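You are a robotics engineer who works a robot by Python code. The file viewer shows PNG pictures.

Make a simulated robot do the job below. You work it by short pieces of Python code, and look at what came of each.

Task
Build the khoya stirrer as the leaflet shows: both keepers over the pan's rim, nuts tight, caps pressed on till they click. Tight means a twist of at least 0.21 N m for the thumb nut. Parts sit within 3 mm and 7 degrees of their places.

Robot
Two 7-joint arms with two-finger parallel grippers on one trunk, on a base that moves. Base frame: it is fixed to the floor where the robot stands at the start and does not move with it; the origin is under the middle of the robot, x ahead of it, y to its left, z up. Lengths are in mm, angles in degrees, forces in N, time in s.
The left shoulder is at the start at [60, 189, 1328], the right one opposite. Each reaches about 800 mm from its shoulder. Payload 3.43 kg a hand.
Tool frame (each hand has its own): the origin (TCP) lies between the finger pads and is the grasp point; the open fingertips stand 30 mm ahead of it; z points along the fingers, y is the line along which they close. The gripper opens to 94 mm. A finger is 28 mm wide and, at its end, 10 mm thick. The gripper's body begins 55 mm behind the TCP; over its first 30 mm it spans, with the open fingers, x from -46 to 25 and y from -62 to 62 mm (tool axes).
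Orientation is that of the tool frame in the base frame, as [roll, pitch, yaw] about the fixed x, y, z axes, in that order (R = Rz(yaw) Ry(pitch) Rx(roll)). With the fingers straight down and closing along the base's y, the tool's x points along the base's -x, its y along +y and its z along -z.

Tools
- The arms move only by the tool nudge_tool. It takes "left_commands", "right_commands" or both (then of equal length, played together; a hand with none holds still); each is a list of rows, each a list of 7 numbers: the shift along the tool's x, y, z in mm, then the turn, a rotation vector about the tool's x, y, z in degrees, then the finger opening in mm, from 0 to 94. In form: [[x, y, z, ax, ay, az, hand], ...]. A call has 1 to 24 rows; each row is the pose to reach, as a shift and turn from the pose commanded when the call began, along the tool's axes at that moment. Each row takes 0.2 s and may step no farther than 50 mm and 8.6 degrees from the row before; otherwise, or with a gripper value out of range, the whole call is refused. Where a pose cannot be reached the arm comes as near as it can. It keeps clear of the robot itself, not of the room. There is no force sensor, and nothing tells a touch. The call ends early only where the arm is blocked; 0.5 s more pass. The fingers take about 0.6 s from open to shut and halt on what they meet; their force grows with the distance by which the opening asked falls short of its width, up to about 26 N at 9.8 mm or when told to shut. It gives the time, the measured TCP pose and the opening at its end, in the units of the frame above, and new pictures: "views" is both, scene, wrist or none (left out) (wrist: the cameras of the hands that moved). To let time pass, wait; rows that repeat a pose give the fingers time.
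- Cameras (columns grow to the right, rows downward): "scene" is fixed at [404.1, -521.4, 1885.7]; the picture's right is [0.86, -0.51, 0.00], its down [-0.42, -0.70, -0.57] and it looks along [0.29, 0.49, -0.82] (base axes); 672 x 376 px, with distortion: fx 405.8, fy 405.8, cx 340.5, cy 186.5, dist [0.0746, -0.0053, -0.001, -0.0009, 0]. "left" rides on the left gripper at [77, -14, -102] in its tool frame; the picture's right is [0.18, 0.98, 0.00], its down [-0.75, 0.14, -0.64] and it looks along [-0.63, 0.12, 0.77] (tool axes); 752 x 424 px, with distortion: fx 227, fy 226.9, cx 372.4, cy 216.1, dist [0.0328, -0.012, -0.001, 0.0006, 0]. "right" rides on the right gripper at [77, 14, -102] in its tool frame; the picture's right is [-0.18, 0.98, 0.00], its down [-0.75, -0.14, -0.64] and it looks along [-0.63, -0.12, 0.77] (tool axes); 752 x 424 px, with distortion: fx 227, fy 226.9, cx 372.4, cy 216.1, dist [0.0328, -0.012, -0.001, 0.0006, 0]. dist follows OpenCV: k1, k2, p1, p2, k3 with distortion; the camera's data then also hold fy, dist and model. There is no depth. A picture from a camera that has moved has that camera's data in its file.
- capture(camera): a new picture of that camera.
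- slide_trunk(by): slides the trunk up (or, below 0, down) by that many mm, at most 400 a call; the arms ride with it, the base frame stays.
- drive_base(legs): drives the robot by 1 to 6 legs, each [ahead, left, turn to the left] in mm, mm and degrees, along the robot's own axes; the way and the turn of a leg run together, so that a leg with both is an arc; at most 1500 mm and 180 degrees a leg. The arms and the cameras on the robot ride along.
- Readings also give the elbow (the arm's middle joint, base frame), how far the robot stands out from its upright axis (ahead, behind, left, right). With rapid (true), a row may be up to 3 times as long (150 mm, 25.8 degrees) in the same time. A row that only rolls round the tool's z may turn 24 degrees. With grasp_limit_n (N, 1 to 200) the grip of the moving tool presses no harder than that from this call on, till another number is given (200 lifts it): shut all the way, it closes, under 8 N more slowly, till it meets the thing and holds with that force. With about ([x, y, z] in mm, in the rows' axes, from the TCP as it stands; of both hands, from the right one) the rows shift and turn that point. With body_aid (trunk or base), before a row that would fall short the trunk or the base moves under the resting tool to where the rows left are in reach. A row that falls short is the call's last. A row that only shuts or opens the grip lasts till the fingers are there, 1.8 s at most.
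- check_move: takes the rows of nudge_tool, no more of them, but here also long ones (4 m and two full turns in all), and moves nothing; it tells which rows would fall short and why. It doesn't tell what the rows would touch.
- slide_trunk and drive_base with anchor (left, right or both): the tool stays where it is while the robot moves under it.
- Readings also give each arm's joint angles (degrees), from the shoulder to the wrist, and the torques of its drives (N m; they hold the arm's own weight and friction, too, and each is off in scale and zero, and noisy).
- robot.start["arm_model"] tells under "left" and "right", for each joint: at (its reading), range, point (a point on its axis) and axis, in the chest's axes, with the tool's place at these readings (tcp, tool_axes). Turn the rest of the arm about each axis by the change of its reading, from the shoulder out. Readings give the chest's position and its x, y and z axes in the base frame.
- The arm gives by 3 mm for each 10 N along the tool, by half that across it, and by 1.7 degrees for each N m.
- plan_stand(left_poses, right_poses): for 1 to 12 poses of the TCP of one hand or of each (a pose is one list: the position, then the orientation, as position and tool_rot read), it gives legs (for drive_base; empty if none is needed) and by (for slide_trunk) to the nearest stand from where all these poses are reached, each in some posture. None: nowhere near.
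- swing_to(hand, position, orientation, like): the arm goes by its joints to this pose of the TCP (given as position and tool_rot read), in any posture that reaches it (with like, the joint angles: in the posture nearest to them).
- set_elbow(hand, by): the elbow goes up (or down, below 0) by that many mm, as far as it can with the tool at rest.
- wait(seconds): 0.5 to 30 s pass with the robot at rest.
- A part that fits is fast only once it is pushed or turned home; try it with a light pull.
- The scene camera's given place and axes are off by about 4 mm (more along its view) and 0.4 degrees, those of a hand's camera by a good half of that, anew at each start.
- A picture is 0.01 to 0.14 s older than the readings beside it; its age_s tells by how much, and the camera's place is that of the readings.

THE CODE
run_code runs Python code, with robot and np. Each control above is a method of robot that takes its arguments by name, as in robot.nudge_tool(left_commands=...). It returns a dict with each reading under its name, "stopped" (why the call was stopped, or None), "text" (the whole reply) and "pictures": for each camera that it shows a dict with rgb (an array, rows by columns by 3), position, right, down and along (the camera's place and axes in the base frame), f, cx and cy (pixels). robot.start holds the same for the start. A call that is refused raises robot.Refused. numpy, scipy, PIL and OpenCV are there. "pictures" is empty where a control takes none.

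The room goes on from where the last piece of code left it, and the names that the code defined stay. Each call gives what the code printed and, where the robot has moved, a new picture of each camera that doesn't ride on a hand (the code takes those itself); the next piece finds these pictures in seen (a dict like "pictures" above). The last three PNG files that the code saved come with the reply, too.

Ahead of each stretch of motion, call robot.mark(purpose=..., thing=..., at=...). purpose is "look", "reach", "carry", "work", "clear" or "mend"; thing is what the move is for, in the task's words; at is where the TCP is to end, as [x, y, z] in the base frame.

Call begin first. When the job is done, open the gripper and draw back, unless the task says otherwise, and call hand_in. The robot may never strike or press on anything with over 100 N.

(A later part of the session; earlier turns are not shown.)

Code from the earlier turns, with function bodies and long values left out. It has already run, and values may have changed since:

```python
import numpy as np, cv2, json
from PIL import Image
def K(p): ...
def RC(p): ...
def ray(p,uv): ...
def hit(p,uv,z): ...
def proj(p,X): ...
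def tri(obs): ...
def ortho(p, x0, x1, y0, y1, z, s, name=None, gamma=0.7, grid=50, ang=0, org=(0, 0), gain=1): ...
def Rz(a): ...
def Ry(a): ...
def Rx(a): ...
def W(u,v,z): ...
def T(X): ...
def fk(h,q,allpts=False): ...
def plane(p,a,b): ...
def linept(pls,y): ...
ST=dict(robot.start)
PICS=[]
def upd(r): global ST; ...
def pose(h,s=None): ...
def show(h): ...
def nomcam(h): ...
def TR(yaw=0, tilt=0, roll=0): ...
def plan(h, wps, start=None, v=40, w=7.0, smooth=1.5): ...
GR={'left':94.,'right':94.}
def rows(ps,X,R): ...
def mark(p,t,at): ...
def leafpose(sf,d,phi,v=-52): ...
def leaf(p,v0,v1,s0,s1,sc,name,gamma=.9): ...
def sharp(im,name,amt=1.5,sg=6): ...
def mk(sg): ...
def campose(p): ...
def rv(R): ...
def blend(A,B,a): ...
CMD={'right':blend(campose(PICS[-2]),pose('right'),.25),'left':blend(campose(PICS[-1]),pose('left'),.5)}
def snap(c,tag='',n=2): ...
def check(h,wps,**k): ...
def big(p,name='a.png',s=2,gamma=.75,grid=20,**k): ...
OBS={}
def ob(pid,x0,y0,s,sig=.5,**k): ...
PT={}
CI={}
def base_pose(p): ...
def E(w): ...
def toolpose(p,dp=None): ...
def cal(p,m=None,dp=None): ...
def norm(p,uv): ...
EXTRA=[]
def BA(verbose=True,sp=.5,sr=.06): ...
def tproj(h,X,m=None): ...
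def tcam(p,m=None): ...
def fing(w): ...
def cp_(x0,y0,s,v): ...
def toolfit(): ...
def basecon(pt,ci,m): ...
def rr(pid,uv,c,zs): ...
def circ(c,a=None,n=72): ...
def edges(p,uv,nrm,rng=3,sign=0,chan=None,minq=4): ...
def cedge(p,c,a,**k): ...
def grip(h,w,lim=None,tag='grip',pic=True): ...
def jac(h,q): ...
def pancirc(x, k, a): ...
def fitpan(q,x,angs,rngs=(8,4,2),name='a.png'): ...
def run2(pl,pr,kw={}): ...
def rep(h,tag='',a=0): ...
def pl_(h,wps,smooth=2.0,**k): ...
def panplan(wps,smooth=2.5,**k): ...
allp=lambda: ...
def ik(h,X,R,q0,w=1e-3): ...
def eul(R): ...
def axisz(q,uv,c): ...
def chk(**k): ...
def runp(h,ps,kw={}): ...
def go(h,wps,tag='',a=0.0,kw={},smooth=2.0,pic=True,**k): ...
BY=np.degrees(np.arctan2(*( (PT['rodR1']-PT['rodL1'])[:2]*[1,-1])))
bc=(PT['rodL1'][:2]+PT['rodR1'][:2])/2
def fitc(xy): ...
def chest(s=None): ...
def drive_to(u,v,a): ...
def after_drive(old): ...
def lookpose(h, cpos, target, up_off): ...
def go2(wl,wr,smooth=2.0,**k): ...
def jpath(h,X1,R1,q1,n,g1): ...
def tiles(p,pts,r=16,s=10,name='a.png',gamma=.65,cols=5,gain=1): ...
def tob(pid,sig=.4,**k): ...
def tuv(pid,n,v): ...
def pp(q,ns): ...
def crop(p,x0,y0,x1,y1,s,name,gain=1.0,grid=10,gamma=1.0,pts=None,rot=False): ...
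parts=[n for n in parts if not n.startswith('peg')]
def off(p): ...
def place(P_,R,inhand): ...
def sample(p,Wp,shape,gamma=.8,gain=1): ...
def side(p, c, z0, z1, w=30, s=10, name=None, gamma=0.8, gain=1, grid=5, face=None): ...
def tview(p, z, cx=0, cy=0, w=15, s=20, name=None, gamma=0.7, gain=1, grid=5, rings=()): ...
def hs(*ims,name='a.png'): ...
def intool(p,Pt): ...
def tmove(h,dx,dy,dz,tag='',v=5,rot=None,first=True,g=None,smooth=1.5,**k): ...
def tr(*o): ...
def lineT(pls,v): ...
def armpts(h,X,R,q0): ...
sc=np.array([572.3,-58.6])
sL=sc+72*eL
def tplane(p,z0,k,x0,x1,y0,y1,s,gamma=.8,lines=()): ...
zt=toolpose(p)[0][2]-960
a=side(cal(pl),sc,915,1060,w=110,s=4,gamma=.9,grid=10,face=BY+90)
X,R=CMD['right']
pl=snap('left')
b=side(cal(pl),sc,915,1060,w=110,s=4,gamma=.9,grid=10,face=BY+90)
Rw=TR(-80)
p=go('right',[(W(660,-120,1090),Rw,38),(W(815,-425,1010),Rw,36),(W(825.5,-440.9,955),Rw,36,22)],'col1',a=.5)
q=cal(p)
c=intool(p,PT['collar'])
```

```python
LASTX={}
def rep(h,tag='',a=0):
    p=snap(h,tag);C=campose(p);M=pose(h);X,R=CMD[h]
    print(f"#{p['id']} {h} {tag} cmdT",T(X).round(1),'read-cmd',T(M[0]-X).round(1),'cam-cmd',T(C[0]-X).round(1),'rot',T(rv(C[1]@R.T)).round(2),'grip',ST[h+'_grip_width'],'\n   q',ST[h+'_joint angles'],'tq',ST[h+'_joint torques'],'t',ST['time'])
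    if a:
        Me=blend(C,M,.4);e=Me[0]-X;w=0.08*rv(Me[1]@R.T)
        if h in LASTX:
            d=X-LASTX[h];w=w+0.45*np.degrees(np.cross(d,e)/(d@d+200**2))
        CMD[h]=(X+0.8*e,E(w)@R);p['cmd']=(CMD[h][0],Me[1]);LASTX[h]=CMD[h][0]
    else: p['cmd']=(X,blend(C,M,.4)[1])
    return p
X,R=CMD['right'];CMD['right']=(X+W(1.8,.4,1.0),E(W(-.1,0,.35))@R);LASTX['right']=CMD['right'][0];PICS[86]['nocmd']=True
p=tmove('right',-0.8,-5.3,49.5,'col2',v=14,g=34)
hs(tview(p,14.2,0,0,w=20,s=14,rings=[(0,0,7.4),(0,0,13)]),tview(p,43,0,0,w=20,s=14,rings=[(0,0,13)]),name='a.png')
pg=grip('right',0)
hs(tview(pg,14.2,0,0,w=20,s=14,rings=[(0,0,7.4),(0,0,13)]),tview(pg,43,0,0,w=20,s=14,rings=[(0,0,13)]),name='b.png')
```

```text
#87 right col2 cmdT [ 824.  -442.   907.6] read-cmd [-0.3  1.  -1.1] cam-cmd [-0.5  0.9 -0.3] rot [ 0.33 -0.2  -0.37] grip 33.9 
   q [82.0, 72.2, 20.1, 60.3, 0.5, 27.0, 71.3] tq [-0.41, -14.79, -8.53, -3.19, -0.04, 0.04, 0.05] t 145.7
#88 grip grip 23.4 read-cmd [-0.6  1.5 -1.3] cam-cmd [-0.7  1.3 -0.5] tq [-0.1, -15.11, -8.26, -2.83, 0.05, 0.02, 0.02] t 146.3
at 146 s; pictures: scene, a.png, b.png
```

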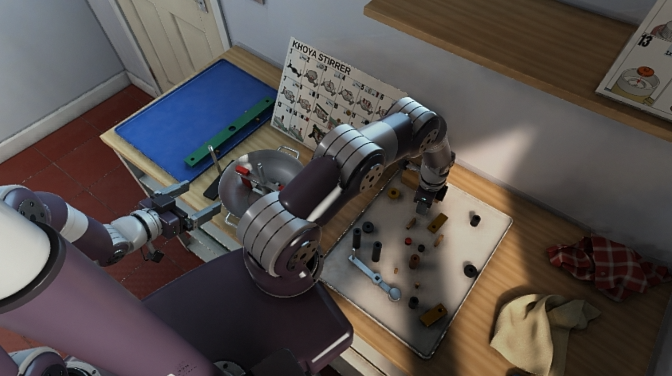

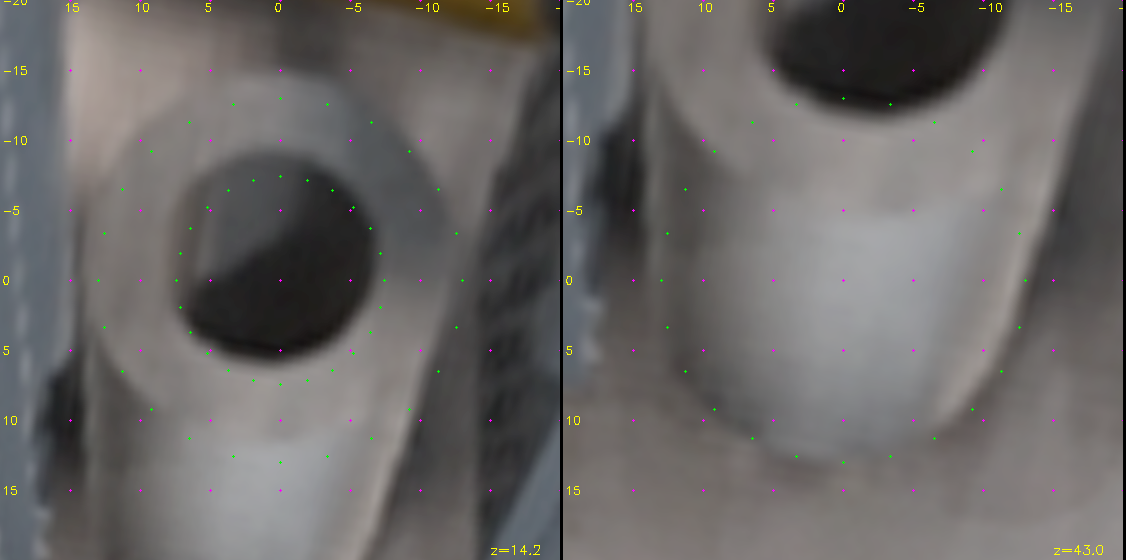

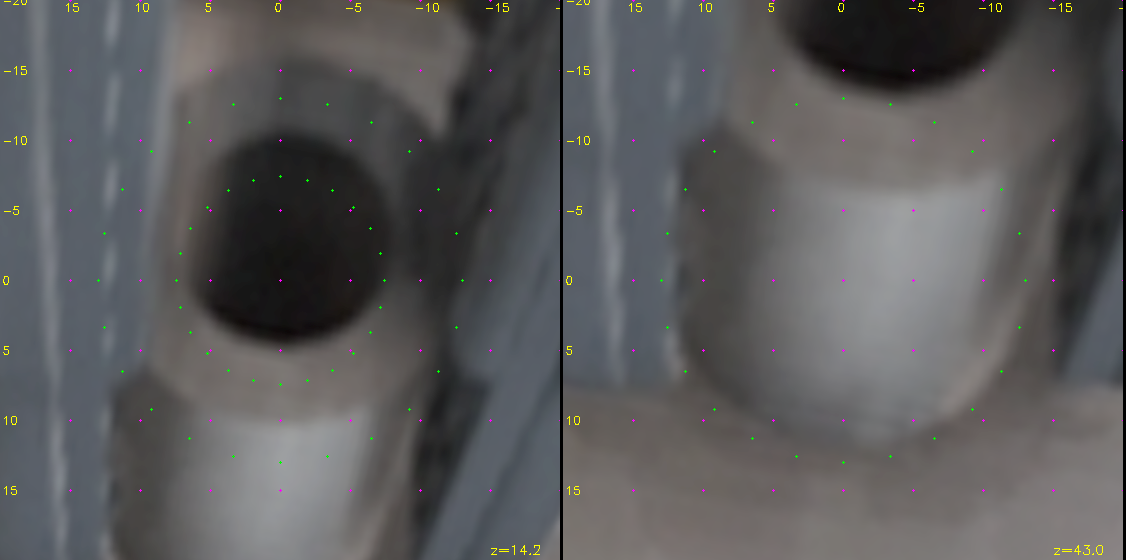

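```python
X,R=CMD['right'];IH=np.array([-1.5,-0.3,42.5]);Rw=TR(BY-90);sc=np.array([572.6,-59.3])
Xh=place(W(*sc,1045.3+6),Rw,IH)
mark('carry','collar',Xh-[0,0,90])
p=go('right',[(X+[0,0,60],R,0,22),(W(740,-330,1080),Rw,0),(W(610,-110,1112),Rw,0),(Xh+[0,0,10],Rw,0,25),(Xh,Rw,0,7)],'col3',a=.5);pl=snap('left')
def tside(p,x,z0,z1,w=15,s=10,gamma=.8,gain=1):
    # view on the tool's plane x=const (upright), seen from the hand camera; left is +y
    Y,Z=np.meshgrid(np.arange(w,-w,-1/s),np.arange(z0,z1,1/s));im=sample(tcam(p),np.stack([np.full_like(Y,x),Y,Z],-1),Y.shape,gamma,gain)
    for z in np.arange(np.ceil(z0/10)*10,z1,10):
        r=int(round((z-z0)*s));cv2.putText(im,f'{z:.0f}',(2,r+4),0,.38,(255,255,0),1)
        for y in np.arange(-(w//5)*5,w,5): cv2.circle(im,(int(round((w-y)*s)),r),1,(255,0,255) if y else (0,255,0),-1)
    return im
hs(side(cal(pl),sc,1015,1085,w=25,s=10,gamma=.9,face=BY+90),tside(p,-1.5,30,140,w=20,s=7),tview(p,toolpose(p)[0][2]-961,0,0,w=20,s=14))
```

```text
#89 right col3 cmdT [ 572.6  -57.8 1093.8] read-cmd [-0.4  1.1 -0.5] cam-cmd [-0.2  2.5 -1.6] rot [-0.01 -0.24 -0.23] grip 23.4 
   q [17.0, 28.9, 28.1, 96.8, -0.3, 25.9, 137.0] tq [-0.03, -11.5, -7.91, -2.87, 0.09, -0.04, 0.01] t 150.6
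at 151 s; pictures: scene, a.png
```

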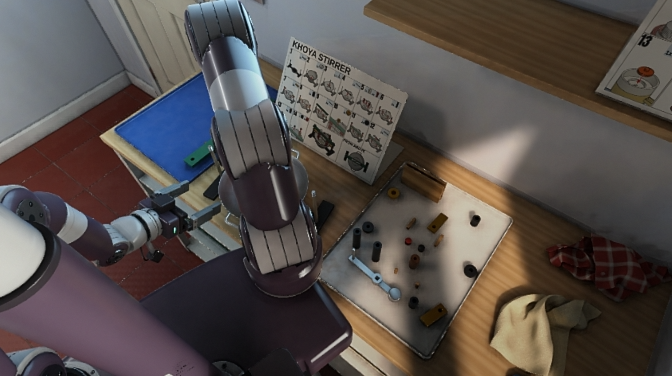

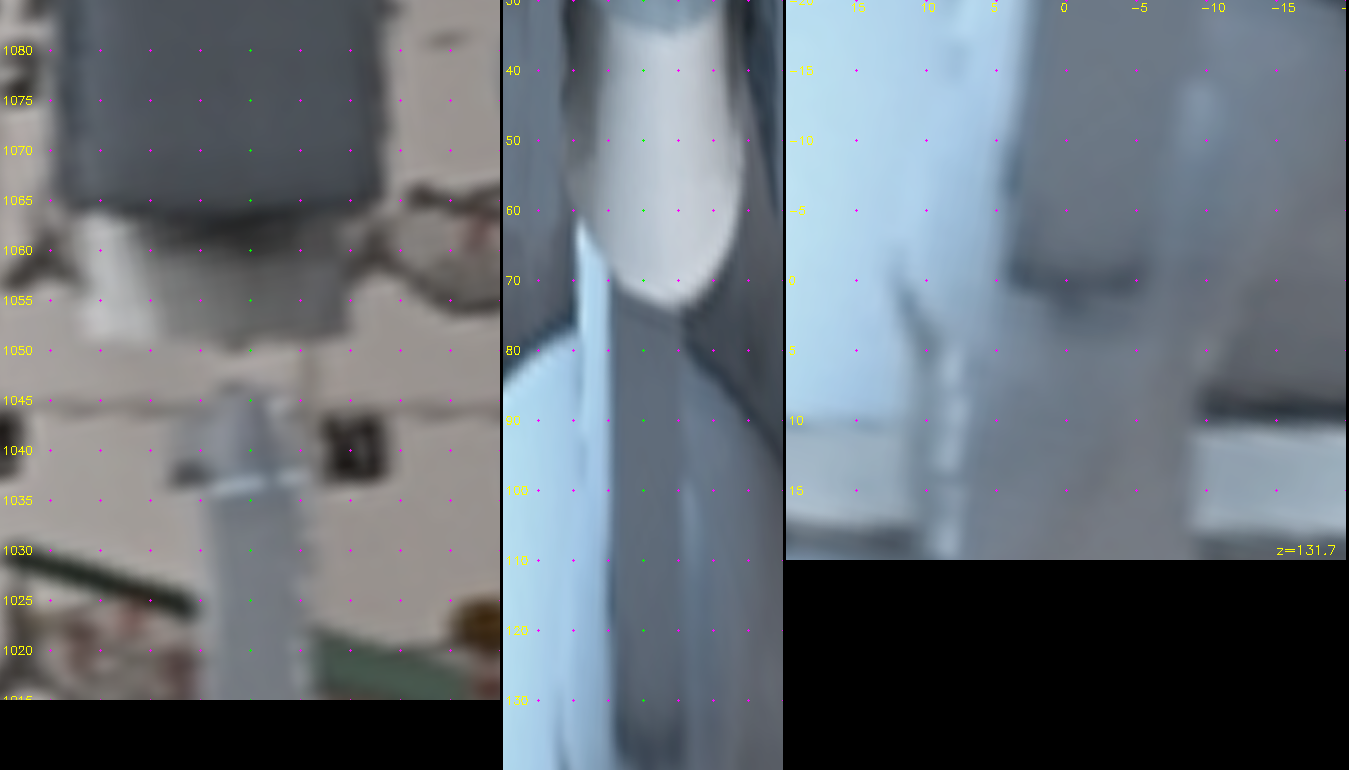

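```python
p=tmove('right',-3.7,-0.6,12,'col4',v=4);pl=snap('left')
hs(side(cal(pl),sc,1015,1075,w=25,s=10,gamma=.9,face=BY+90),tside(p,-1.5,30,130,w=20,s=7),tview(p,toolpose(p)[0][2]-961,0,0,w=20,s=14))
```

```text
#91 right col4 cmdT [ 572.5  -60.  1080.9] read-cmd [-1.8  0.6  0.4] cam-cmd [0.1 0.7 1.5] rot [ 0.14 -0.15 -0.13] grip 23.4 
   q [17.4, 29.9, 29.0, 96.7, -0.3, 24.0, 136.7] tq [0.0, -11.46, -7.98, -2.61, 0.02, -0.09, -0.01] t 152.0
at 152 s; pictures: scene, a.png
```

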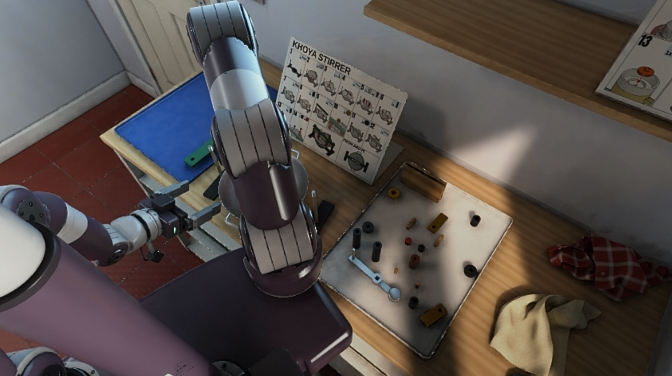

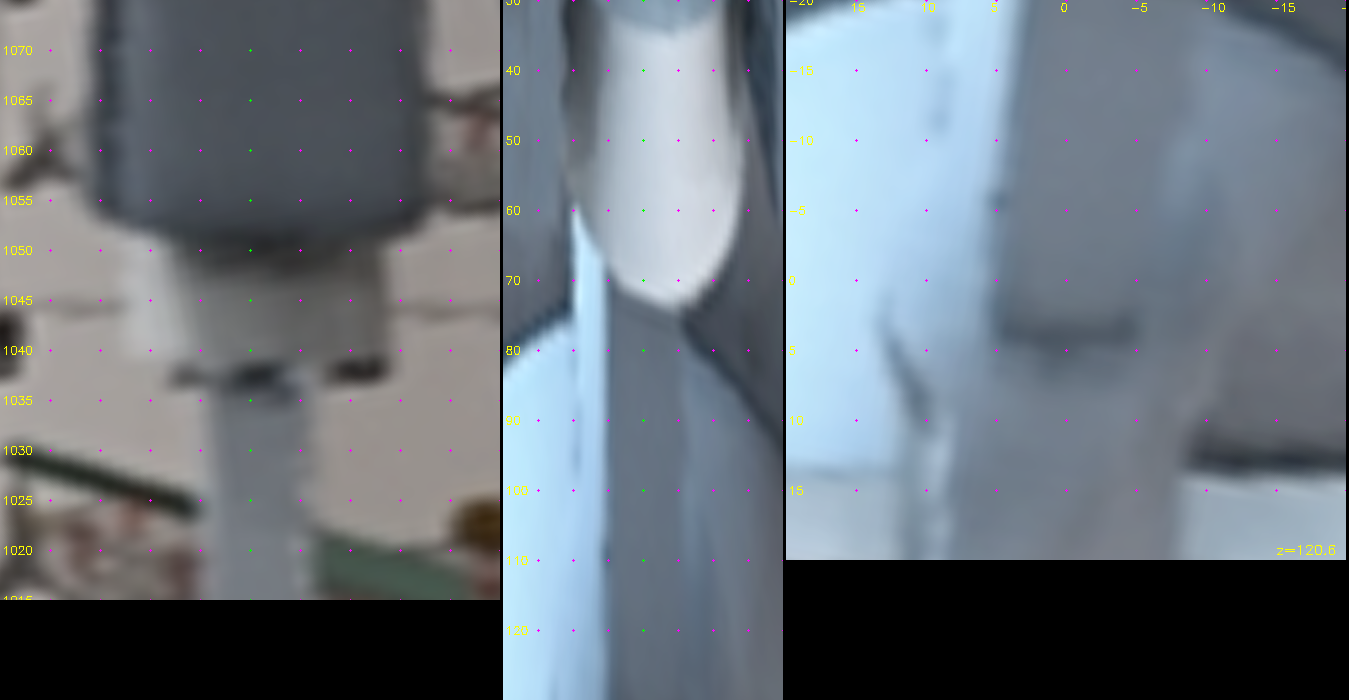

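```python
def force(p,ref):
    # rough upward force on the tool (N) from the change of the three pitch joints' torques
    J=jac(p['cam'],p['q'])[2,1:4];d=(np.array(p['tq'])-ref['tq'])[1:4];return -float(J@d/(J@J))
p0=p;p=tmove('right',-0.1,0.1,9,'col5',v=4);F=force(p,p0);print('F',round(F,1))
if F<3:
    X,R=CMD['right']
    p=go('right',[(X+R@[0.3,0,60],R,0,16),(X+R@[1.0,0,68.5],R,0,4)],'col6');print('F',round(force(p,p0),1))
pl=snap('left');side(cal(pl),sc,935,1075,w=180,s=4,gamma=.9,grid=10,face=BY+90,name='a.png');
```

```text
#93 right col5 cmdT [ 572.6  -60.1 1071.9] read-cmd [-2.   0.1 -0.5] cam-cmd [-0.9  1.2  1. ] rot [ 0.19 -0.27 -0.17] grip 23.4 
   q [17.3, 31.1, 29.6, 96.2, -0.4, 22.7, 136.8] tq [-0.2, -11.53, -7.17, -2.11, -0.01, 0.15, 0.07] t 153.8
F 1.1
#94 right col6 cmdT [ 572.5  -59.2 1003.4] read-cmd [ 1.2 -0.2  1.9] cam-cmd [ 0.1 -0.7  0.6] rot [ 0.   -0.26 -0.17] grip 23.4 
   q [17.3, 41.5, 32.3, 89.8, -1.0, 16.2, 137.4] tq [-0.7, -11.16, -7.56, -2.17, 0.14, -0.1, 0.02] t 155.7
F 1.2
at 156 s; pictures: scene, a.png
```

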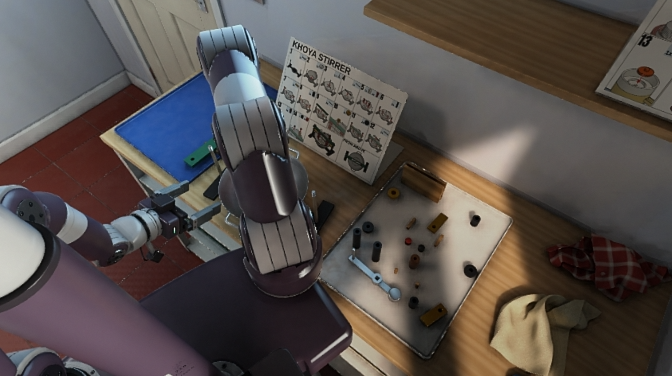

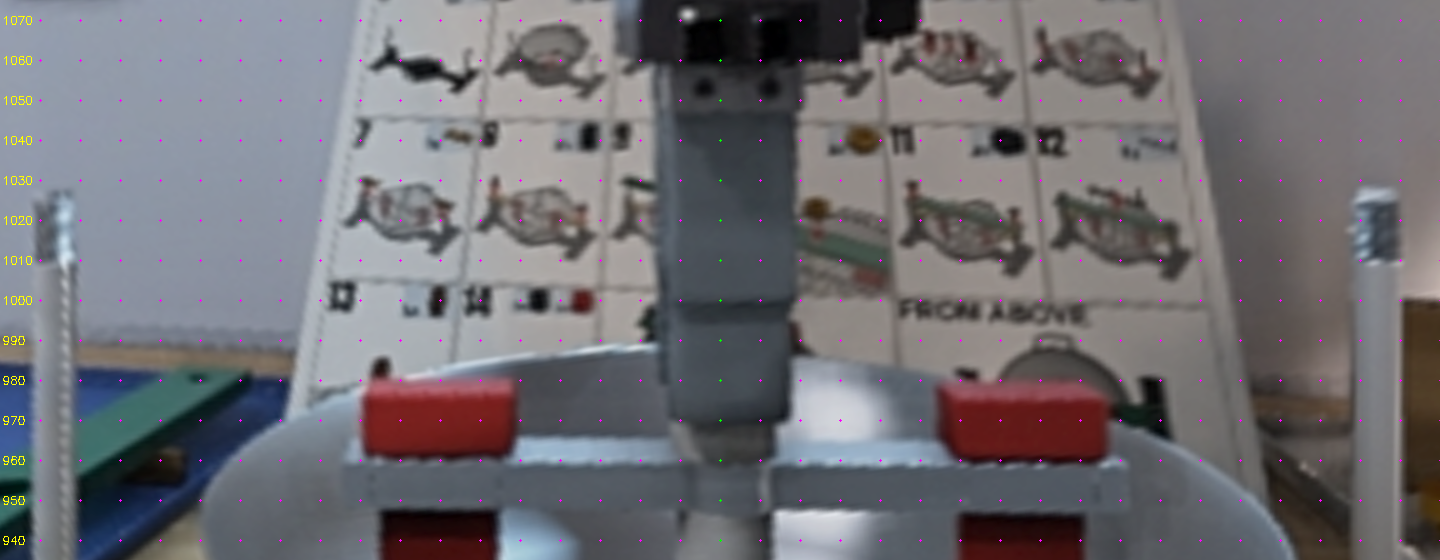

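```python
mark('work','rotor',CMD['right'][0])
p=tmove('right',2.8,0,0,'col7',v=1.2)
pl=snap('left');a=side(cal(pl),sc,915,1060,w=180,s=4,gamma=.9,grid=10,face=BY+90)
X,R=CMD['right']
mark('clear','collar',X+[0,0,95])
p=go('right',[(X+[0,0,.3],R,38,0.3),(X+[0,0,95],R,40,30)],'col8',smooth=1.5,a=.5);pl=snap('left')
b=side(cal(pl),sc,915,1060,w=180,s=4,gamma=.9,grid=10,face=BY+90);Image.fromarray(np.vstack([a,b])).save('a.png')
crop(cal(p),250,0,530,270,4,'b.png',gamma=.8,pts=proj(cal(p),np.r_[circ([*bc,877.5,58.7],n=36),circ([*bc,954.8,124.7]),[W(*bc,1045.3)]]))
```

```text
#96 right col7 cmdT [ 572.   -56.4 1003.4] read-cmd [-0.6 -2.1  1.4] cam-cmd [-0.6 -1.7  0.8] rot [ 0.03 -0.28 -0.21] grip 23.4 
   q [17.1, 41.6, 32.2, 89.6, -1.1, 16.4, 137.6] tq [-0.73, -11.45, -7.33, -2.03, 0.29, -0.22, -0.02] t 156.5
#98 right col8 cmdT [ 572.   -56.4 1098.4] read-cmd [-0.9 -0.   0.1] cam-cmd [-0.   0.6  0.3] rot [ 0.21 -0.42 -0.14] grip 39.3 
   q [16.9, 27.8, 28.3, 97.0, -0.5, 26.4, 137.3] tq [-0.52, -10.9, -8.1, -2.7, 0.02, 0.09, 0.08] t 158.1
at 158 s; pictures: scene, a.png, b.png
```

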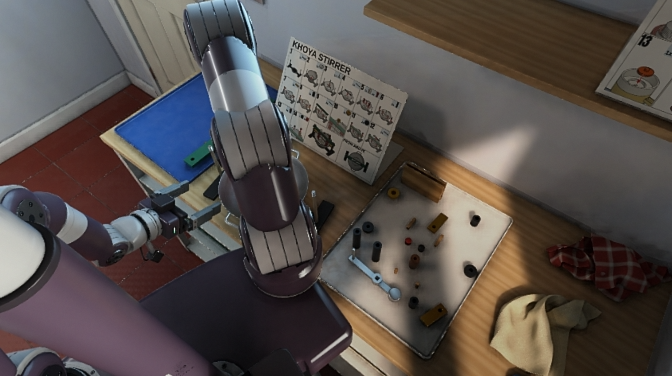

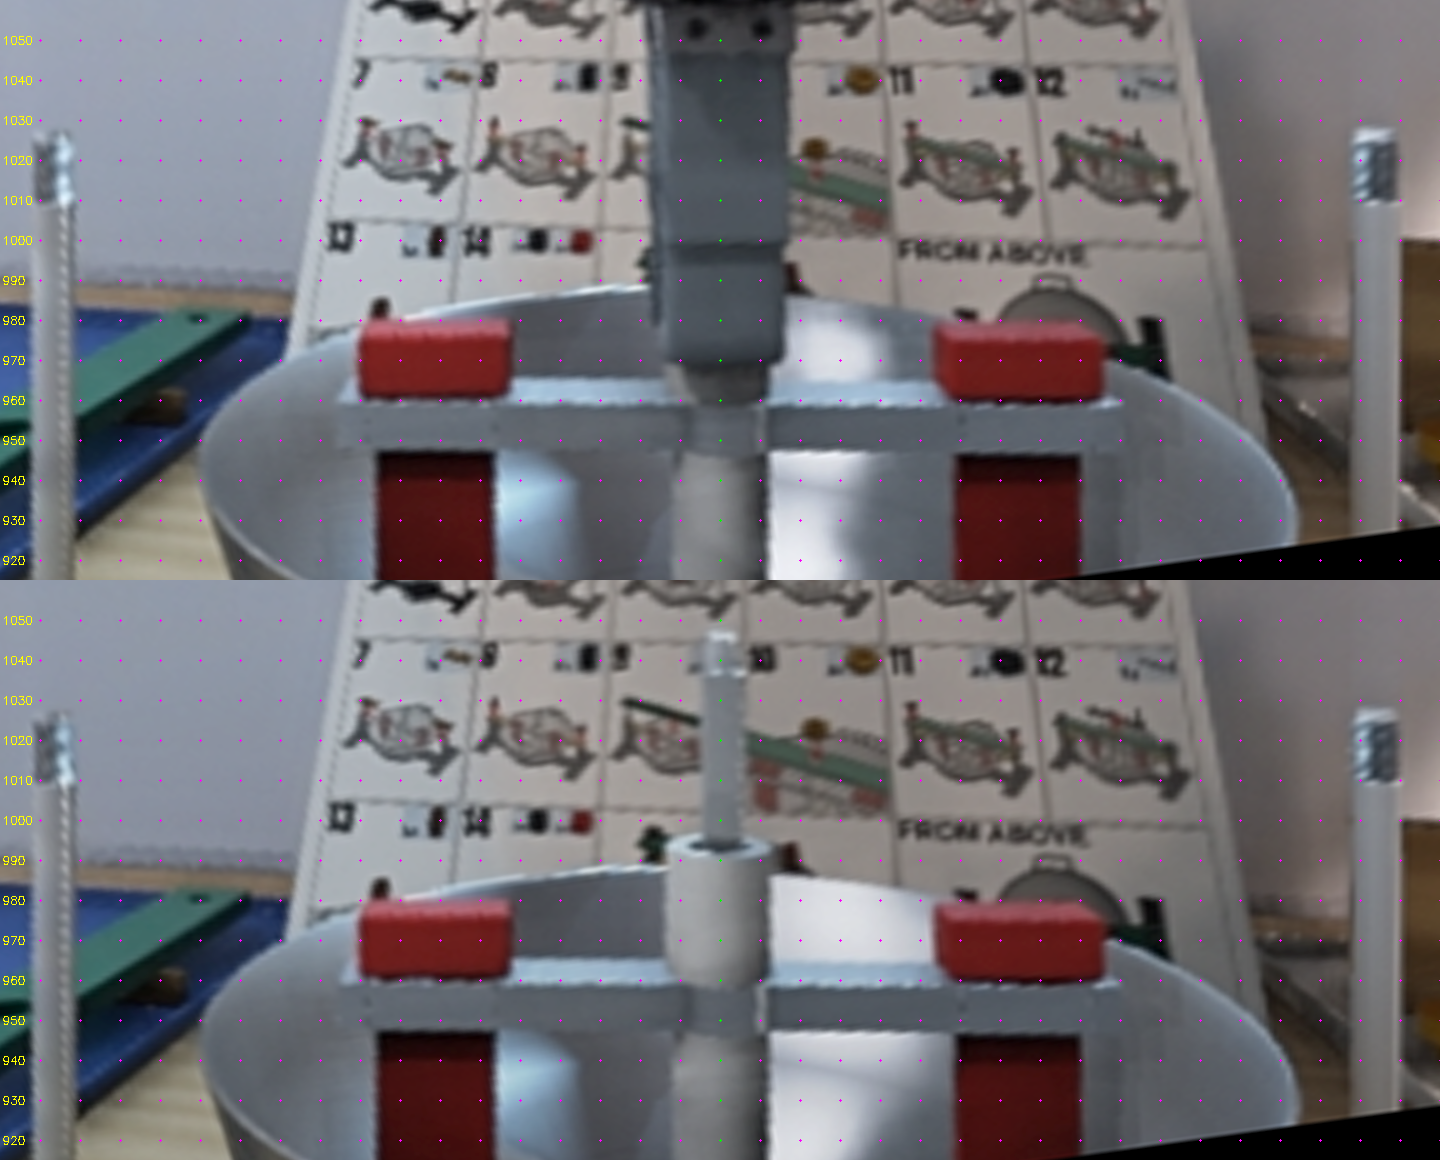

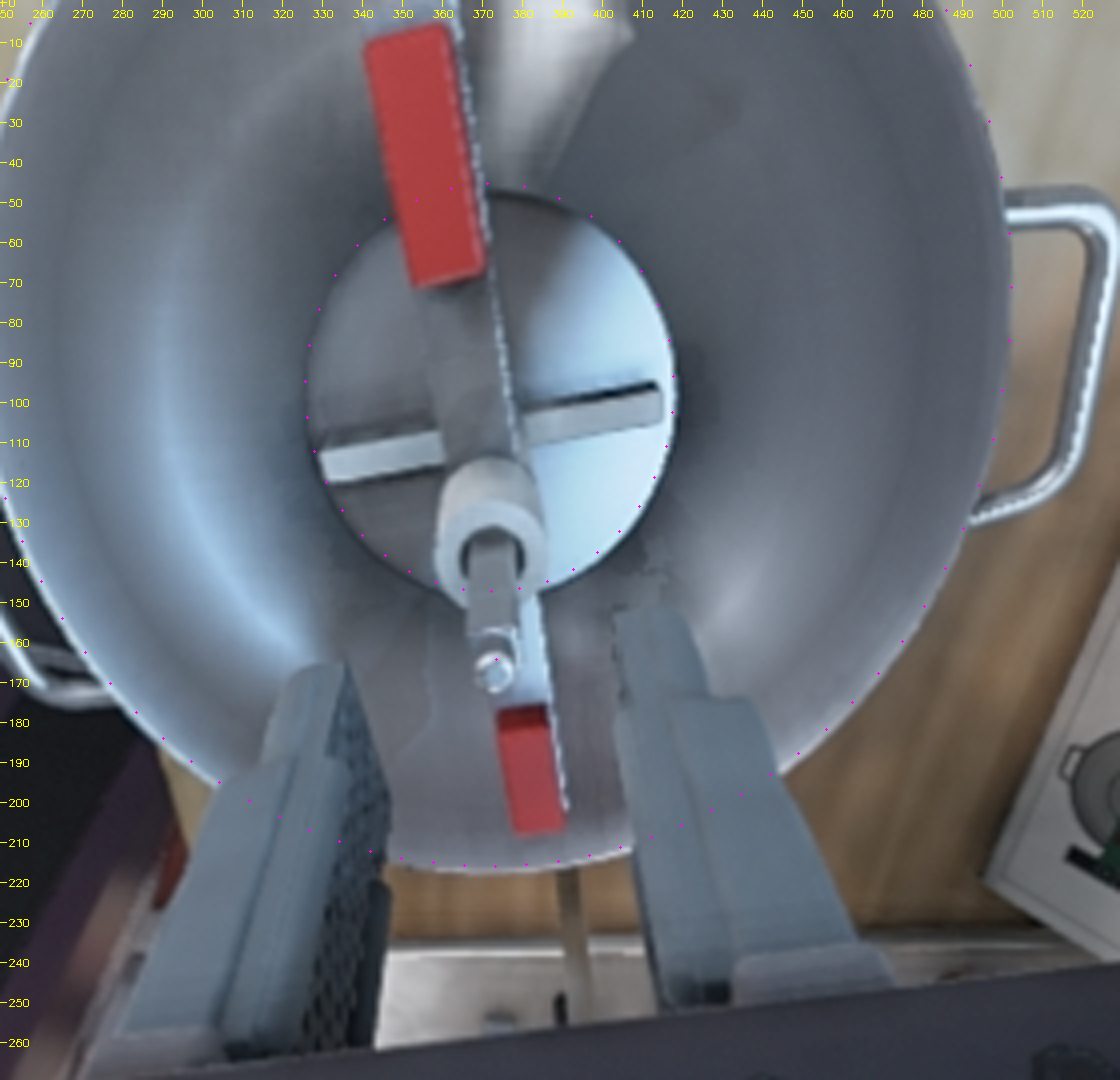

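```python
Rw=TR(-80);c=PT['long2'];print(PT['long1'],PT['long2'])
c=PT['long1']
mark('reach','long spacer',W(*c[:2],966))
p=go('right',[(W(600,-250,1095),Rw,36),(W(*c[:2],1040),Rw,34),(W(*c[:2],1002),Rw,34,18)],'lg1',a=.5)
q=cal(p);big(q,'a.png',gamma=.6,pts=proj(q,[W(*PT[n]) for n in parts]))
tiles(q,pp(q,['long1','long2','nut1','grip','pin0','crank']),r=26,s=6,name='b.png',cols=3,gamma=.55)
```

```text
[ 612.3  -354.18  948.43] [ 615.59 -419.42  944.42]
#100 right lg1 cmdT [ 612.3 -354.2 1002. ] read-cmd [-1.8  0.  -1.1] cam-cmd [-0.7 -0.5 -1.9] rot [-0.02 -0.03 -0.07] grip 35.0 
   q [69.3, 28.9, 46.5, 109.7, -1.2, -5.3, 85.5] tq [0.02, -9.09, -6.0, -0.29, 0.04, 0.03, 0.01] t 161.2
at 161 s; pictures: scene, a.png, b.png
```

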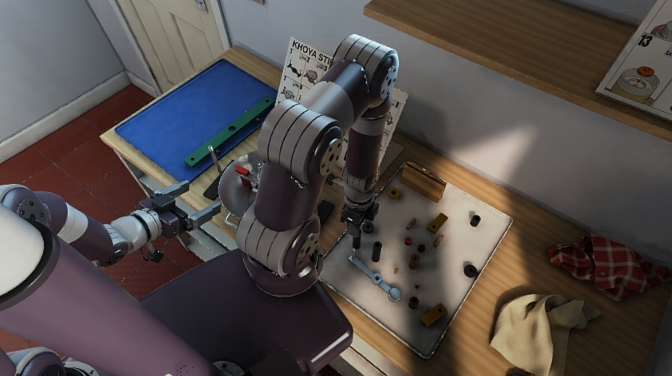

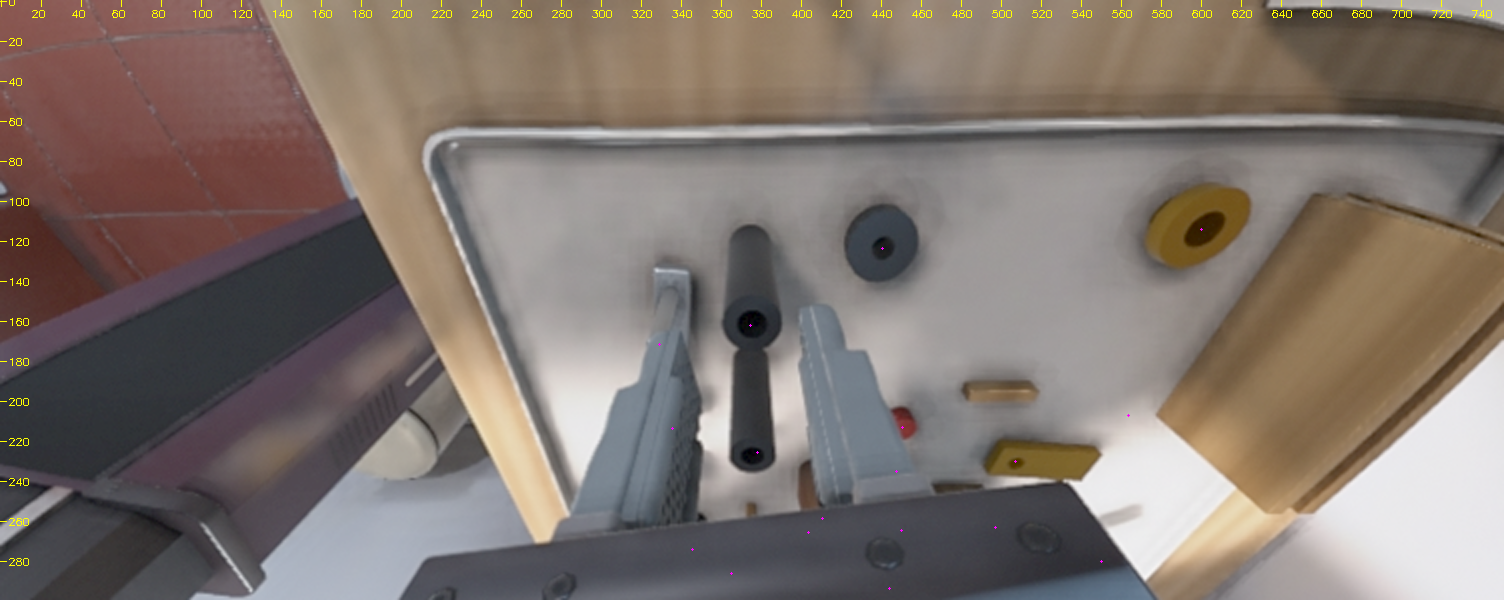

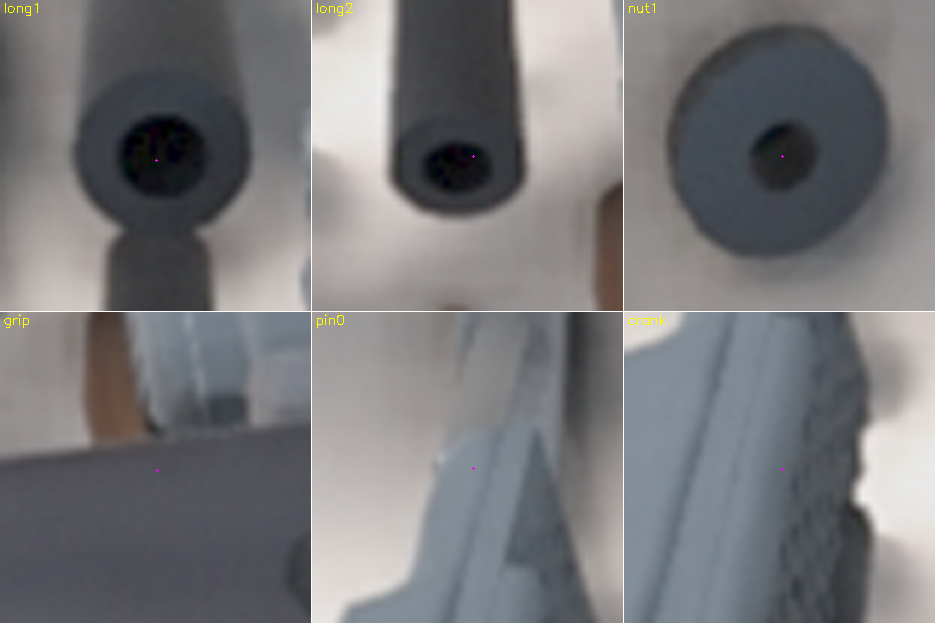

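```python
tob(100,long1=(163,156),long2=(458,167),nut1=(784,156))
ob(100,0,0,2,.6,bush=(1205,229),keep1=(1016,463))
OBS.pop((36,'long2'),None)
EXTRA.append(lambda pt,ci,m:[(pt['long1'][2]-pt['long2'][2])/.1,(pt['nut1'][2]-pt['nut2'][2])/.1,(pt['keep1'][2]-pt['keep2'][2])/.1,(pt['short1'][2]-pt['short2'][2])/.1])
BA(['long1','long2','nut1','keep1','keep2','short1','short2','bush','rodL1','rodR1'])
c=intool(p,PT['long1']);print(c)
hs(tview(p,c[2],0,0,w=18,s=15,rings=[(*c[:2],5.6),(*c[:2],11.3)],gamma=.5),tview(p,toolpose(p)[0][2]-864,0,0,w=18,s=15,rings=[(*c[:2],11.3)],gamma=.5))
```

```text
rms 0.66 bad {(9, 'RNI'): [-3.0, 0.2]} {('x', 0): np.float64(3.1)}
left [ 2.67 -1.45 -3.63 -0.13  0.09 -0.02] +- [0.34 0.2  0.51 0.06 0.04 0.04]
right [-2.63 -1.15  3.7  -0.13  0.04  0.01] +- [0.32 0.18 0.52 0.06 0.04 0.04]
scene [ 1.41 -3.37  7.59 -0.42 -0.14  0.18] +- [2.34 1.78 2.31 0.13 0.1  0.06]
bush [ 814.12 -344.11  882.31] +- [0.4  0.38 0.72]
keep1 [ 793.   -496.45  872.71] +- [0.61 0.41 0.93]
keep2 [ 595.62 -628.22  872.71] +- [0.76 0.9  0.93]
long1 [ 612.93 -354.09  947.62] +- [0.44 0.43 0.87]
long2 [ 613.12 -418.59  947.62] +- [0.49 0.64 0.87]
nut1 [ 674.35 -349.76  881.35] +- [0.35 0.33 0.68]
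rodL1 [ 543.24  104.39 1025.61] +- [0.37 0.32 0.54]
rodR1 [ 601.54 -220.25 1025.67] +- [0.46 0.35 0.55]
short1 [ 877.54 -580.08  893.13] +- [1.81 1.19 1.43]
short2 [ 567.84 -565.82  893.12] +- [0.8  1.09 1.43]
[ 0.14  1.85 52.71]
at 161 s; pictures: a.png
```

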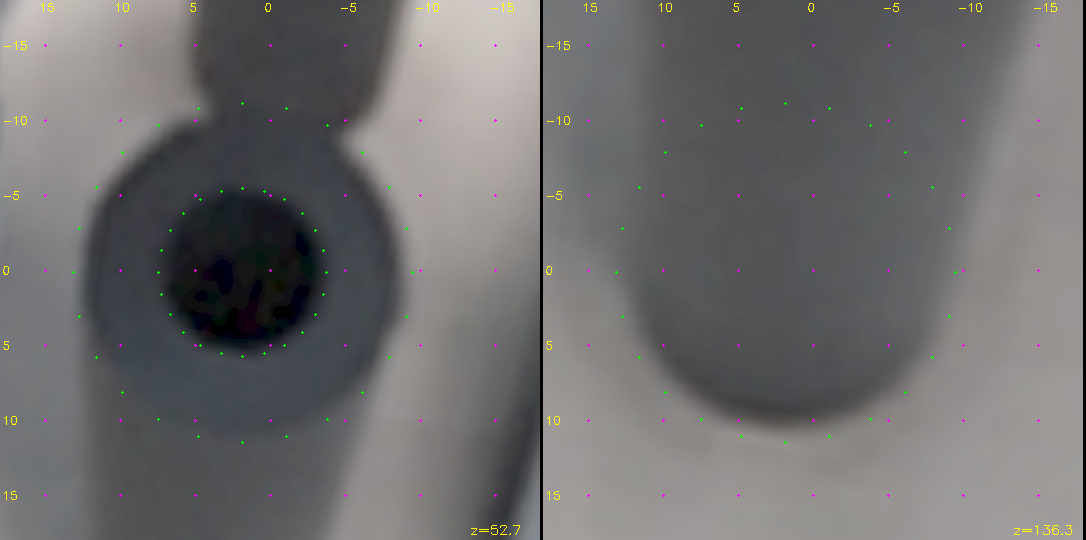

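```python
p=tmove('right',0.1,1.85,35.2,'lg2',v=12,g=30)
pg=grip('right',0)
a=tview(pg,17.5,0,0,w=16,s=12,rings=[(0,0,5.3),(0,0,10.5)],gamma=.5);b=tview(pg,101,0,0,w=16,s=12,rings=[(0,0,10.5)],gamma=.5)
X,R=CMD['right'];IH=np.array([0,0,101.])
rod=PT['rodL1'];Xh=place(W(*rod[:2],1025.7+5),Rw,IH)
mark('carry','long spacer',Xh-[0,0,157])
wps=[(X+[0,0,90],R,0,28),(W(650,-260,1140),Rw,0),(W(630,0,1145),Rw,0),(Xh+[0,0,10],Rw,0,25),(Xh,Rw,0,7)]
check('right',wps);hs(a,b)
```

```text
#101 right lg2 cmdT [ 613.2 -354.   965.5] read-cmd [ 0.2 -1.3 -0.3] cam-cmd [-0.6 -2.1 -0.2] rot [ 0.14 -0.25  0.13] grip 30.0 
   q [69.6, 35.6, 48.3, 104.3, -2.4, -8.6, 86.5] tq [-0.48, -9.61, -5.18, 0.15, 0.08, -0.03, 0.0] t 162.5
#102 grip grip 20.5 read-cmd [ 0.3 -1.5 -0.1] cam-cmd [-0.4 -2.3 -0.1] tq [-0.09, -9.6, -5.55, -0.03, 0.01, 0.0, 0.04] t 163.0
22 every row is in reach
at 163 s; pictures: scene, a.png
```

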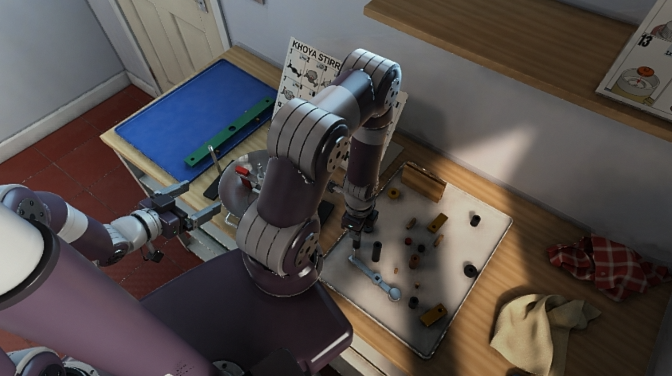

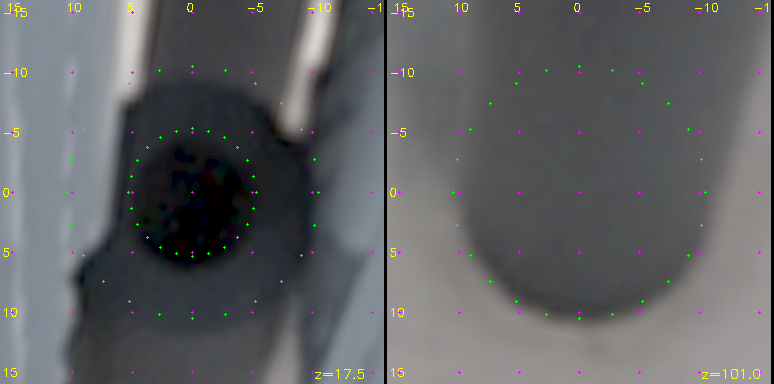

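```python
import inspect
print([ (np.round(T(w[0]),1), w[2]) for w in wps])
print(T(CMD['right'][0]), GR)
```

```text
[(array([ 613.2, -354. , 1055.5]), 0), (array([ 650., -260., 1140.]), 0), (array([ 630.,    0., 1145.]), 0), (array([ 543.2,  104.4, 1141.7]), 0), (array([ 543.2,  104.4, 1131.7]), 0)]
[ 613.18 -353.97  965.55] {'left': np.float64(94.0), 'right': 0.0}
at 163 s; pictures: none, as the robot has not moved
```

```python
mark('carry','long spacer',W(543.2,104.4,974))
p=go('right',wps,'lg3',a=.5); pl=snap('left')
print('rod in tool',intool(p,rodL1))
a=side(cal(pl),rodL1,1005,1065,w=25,s=10,face=BY+90)
b=tside(p,0,75,135,w=25,s=10)
Image.fromarray(hs(a,b) if False else np.hstack([a,b])).save('a.png')
Image.fromarray(p['rgb']).save('b.png')
Image.fromarray(pl['rgb']).save('c.png')
```

```text
#103 right lg3 cmdT [ 543.2  104.4 1131.7] read-cmd [-1.3  2.3  1.6] cam-cmd [-0.7  1.8  1.9] rot [ 0.3  -0.04 -0.07] grip 20.5 
   q [4.3, 52.3, 5.6, 71.7, 0.0, 50.0, 149.4] tq [-0.69, -14.88, -9.59, -4.21, 0.1, -0.02, 0.1] t 168.1
Traceback (most recent call last):
  File "code100", line 3, in <module>
    print('rod in tool',intool(p,rodL1))
                                 ^^^^^
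NameError: name 'rodL1' is not defined
at 168 s; pictures: scene
```

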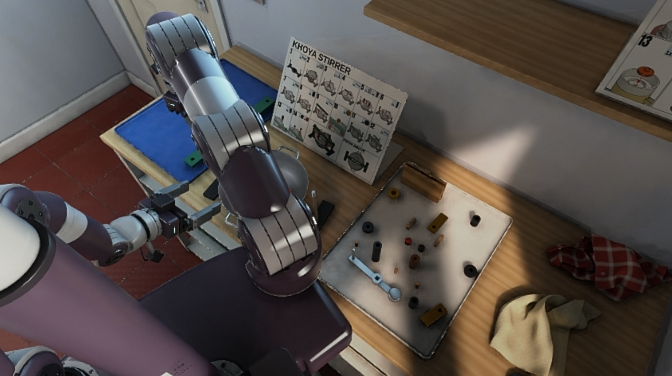

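```python
print({k:np.round(v,1) for k,v in PT.items()})
rodL1=np.array([543.2,104.4,1025.6]);rodR1=np.array([601.5,-220.25,1025.7])
print('rod in tool',intool(p,rodL1))
a=side(cal(pl),rodL1,1005,1065,w=25,s=10,face=BY+90)
b=tside(p,0,75,135,w=25,s=10)
Image.fromarray(np.hstack([a,b])).save('a.png')
Image.fromarray(p['rgb']).save('b.png')
Image.fromarray(pl['rgb']).save('c.png')
```

```text
{'LFI': array([618.5,  99.3, 872.6]), 'LFO': array([612.1, 136.1, 872.5]), 'LNI': array([474.8,  73.1, 872.2]), 'LNO': array([467.9, 109.8, 872.7]), 'RFI': array([ 669.8, -188.6,  872.1]), 'RFO': array([ 676.5, -225.1,  872.5]), 'RNI': array([ 525.4, -214.5,  872.2]), 'RNO': array([ 531.9, -251.2,  872.2]), 'brF': array([860.8, 215.4, 891.5]), 'brM': array([696. , 218.2, 891.5]), 'brN': array([531. , 220.8, 891.5]), 'rodL0': array([543.4, 104.2, 873.8]), 'rodL1': array([ 543.2,  104.4, 1025.6]), 'rodR0': array([ 601.3, -220.7,  873.6]), 'shaft1': array([ 859.2,  440.8, 1031.1]), 'rodR1': array([ 601.5, -220.2, 1025.7]), 'crN': array([807. , 439.5, 878. ]), 'crR': array([862.1, 387.3, 878.6]), 'hub1': array([860.1, 441.2, 935.2]), 'arm': array([ 730.3, -567.1,  875.5]), 'bush': array([ 814.1, -344.1,  882.3]), 'capk': array([ 713.5, -502.4,  874.9]), 'capr': array([ 709.2, -463.1,  874.9]), 'collar': array([ 825.3, -440.8,  893.5]), 'crank': array([ 564.4, -457.6,  880.5]), 'grip': array([ 658.8, -510.6,  909.2]), 'keep1': array([ 793. , -496.5,  872.7]), 'keep2': array([ 595.6, -628.2,  872.7]), 'long1': array([ 612.9, -354.1,  947.6]), 'long2': array([ 613.1, -418.6,  947.6]), 'nut1': array([ 674.3, -349.8,  881.4]), 'nut2': array([ 733. , -638.8,  881.3]), 'peg1': array([ 612.6, -483.6,  886.3]), 'peg2': array([ 621.6, -560.7,  868.4]), 'pin0': array([ 574.6, -373.3,  926.3]), 'short1':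 array([ 877.5, -580.1,  893.1]), 'short2': array([ 567.8, -565.8,  893.1]), 'slotF': array([ 801.2, -563.4,  875. ]), 'slotN': array([ 658.2, -570.1,  874.2]), 'shaft2': array([ 572.5,  -57.1, 1045.2]), 'hub2': array([572.2, -57.4, 948.9])}
rod in tool [ -2.52   0.31 107.74]
at 168 s; pictures: a.png, b.png, c.png
```

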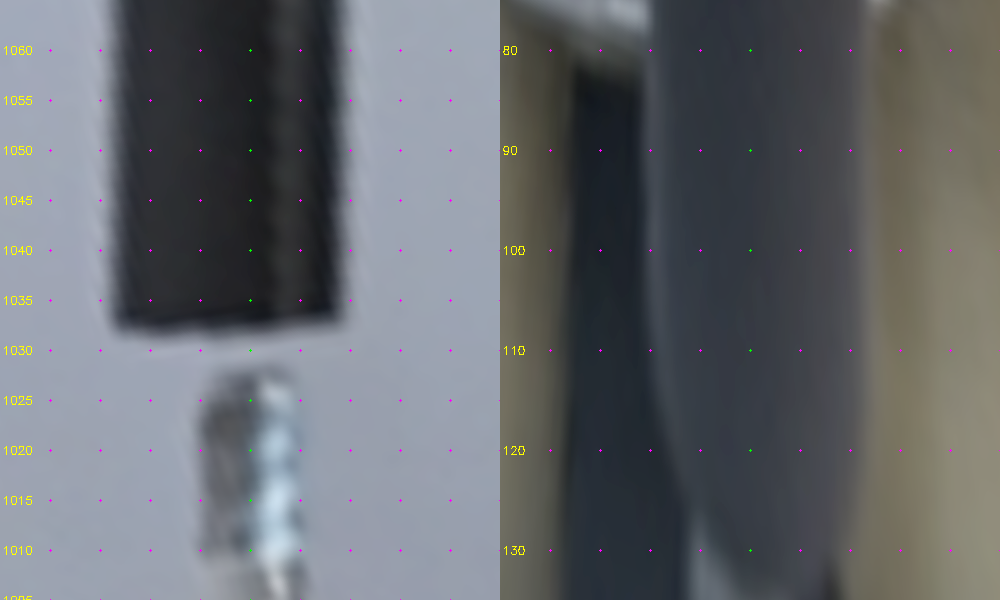

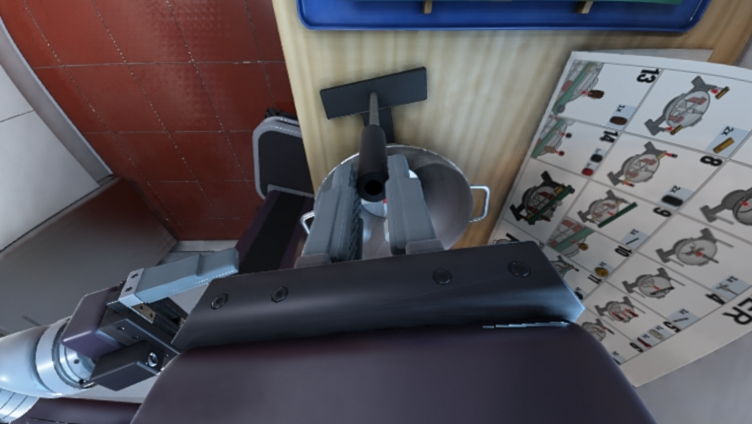

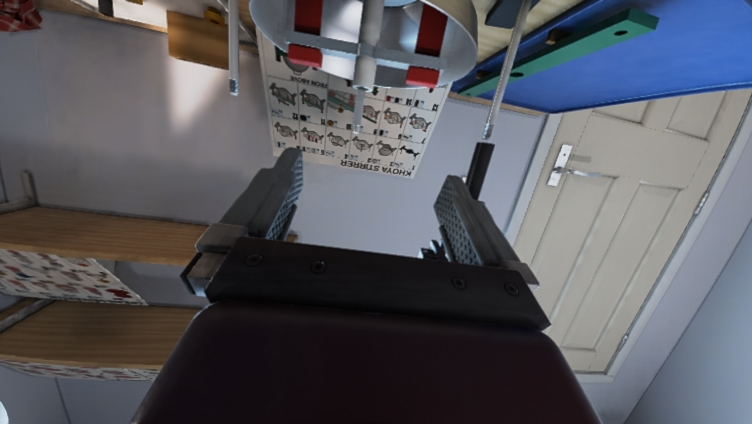

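```python
print(intool(p,rodL1),intool(p,PT['rodL0']), T(cal(pl)['position']), tcam(p)['position'])
b=tside(p,-2.5,90,270,w=25,s=5,gamma=.6)
Image.fromarray(b).resize((500,900)).save('a.png')
Image.fromarray(p['rgb'][70:210,330:420]).resize((630,980),Image.BICUBIC).save('b.png')
```

```text
[ -2.52   0.31 107.74] [ -3.53   0.23 259.56] [ 250.28  -70.44 1064.95] [ 74.67  13.25 -98.1 ]
at 168 s; pictures: a.png, b.png
```

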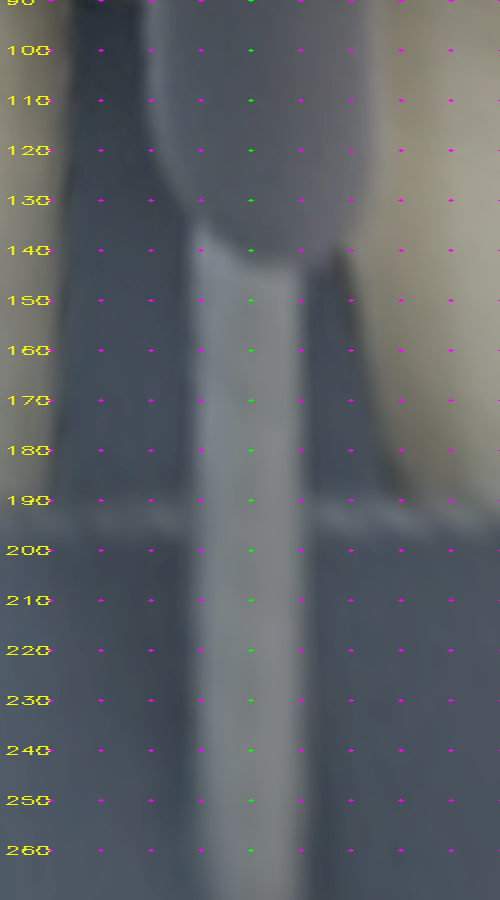

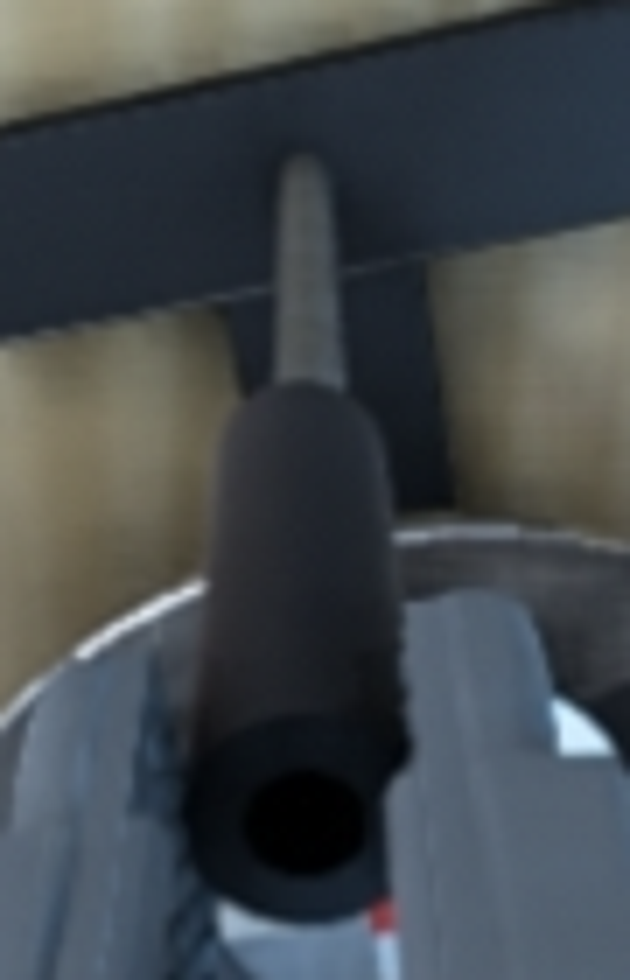

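```python
ref=p
# CMD was shifted by the last report; work from the true pose
X,R=CMD['right']
p=tmove('right',-2.45,0.5,13,'lg4',v=5); pl=snap('left')
print('rod in tool',intool(p,rodL1),force(p,ref))
a=side(cal(pl),rodL1,995,1055,w=25,s=10,face=BY+90)
b=tside(p,0,85,205,w=25,s=5,gamma=.6);b=np.array(Image.fromarray(b).resize((500,600)))
Image.fromarray(np.hstack([a,b])).save('a.png')
```

```text
#105 right lg4 cmdT [ 543.4  103.7 1120.1] read-cmd [-0.6 -0.7  8.3] cam-cmd [-0.2 -1.   9.2] rot [ 0.45 -0.19 -0.02] grip 20.5 
   q [4.5, 52.8, 6.0, 71.7, 0.0, 49.0, 149.1] tq [0.72, -7.42, -3.21, -0.88, -0.07, -0.47, 0.03] t 169.5
rod in tool [  0.38  -0.28 100.25] 15.239859655936703
at 170 s; pictures: scene, a.png
```

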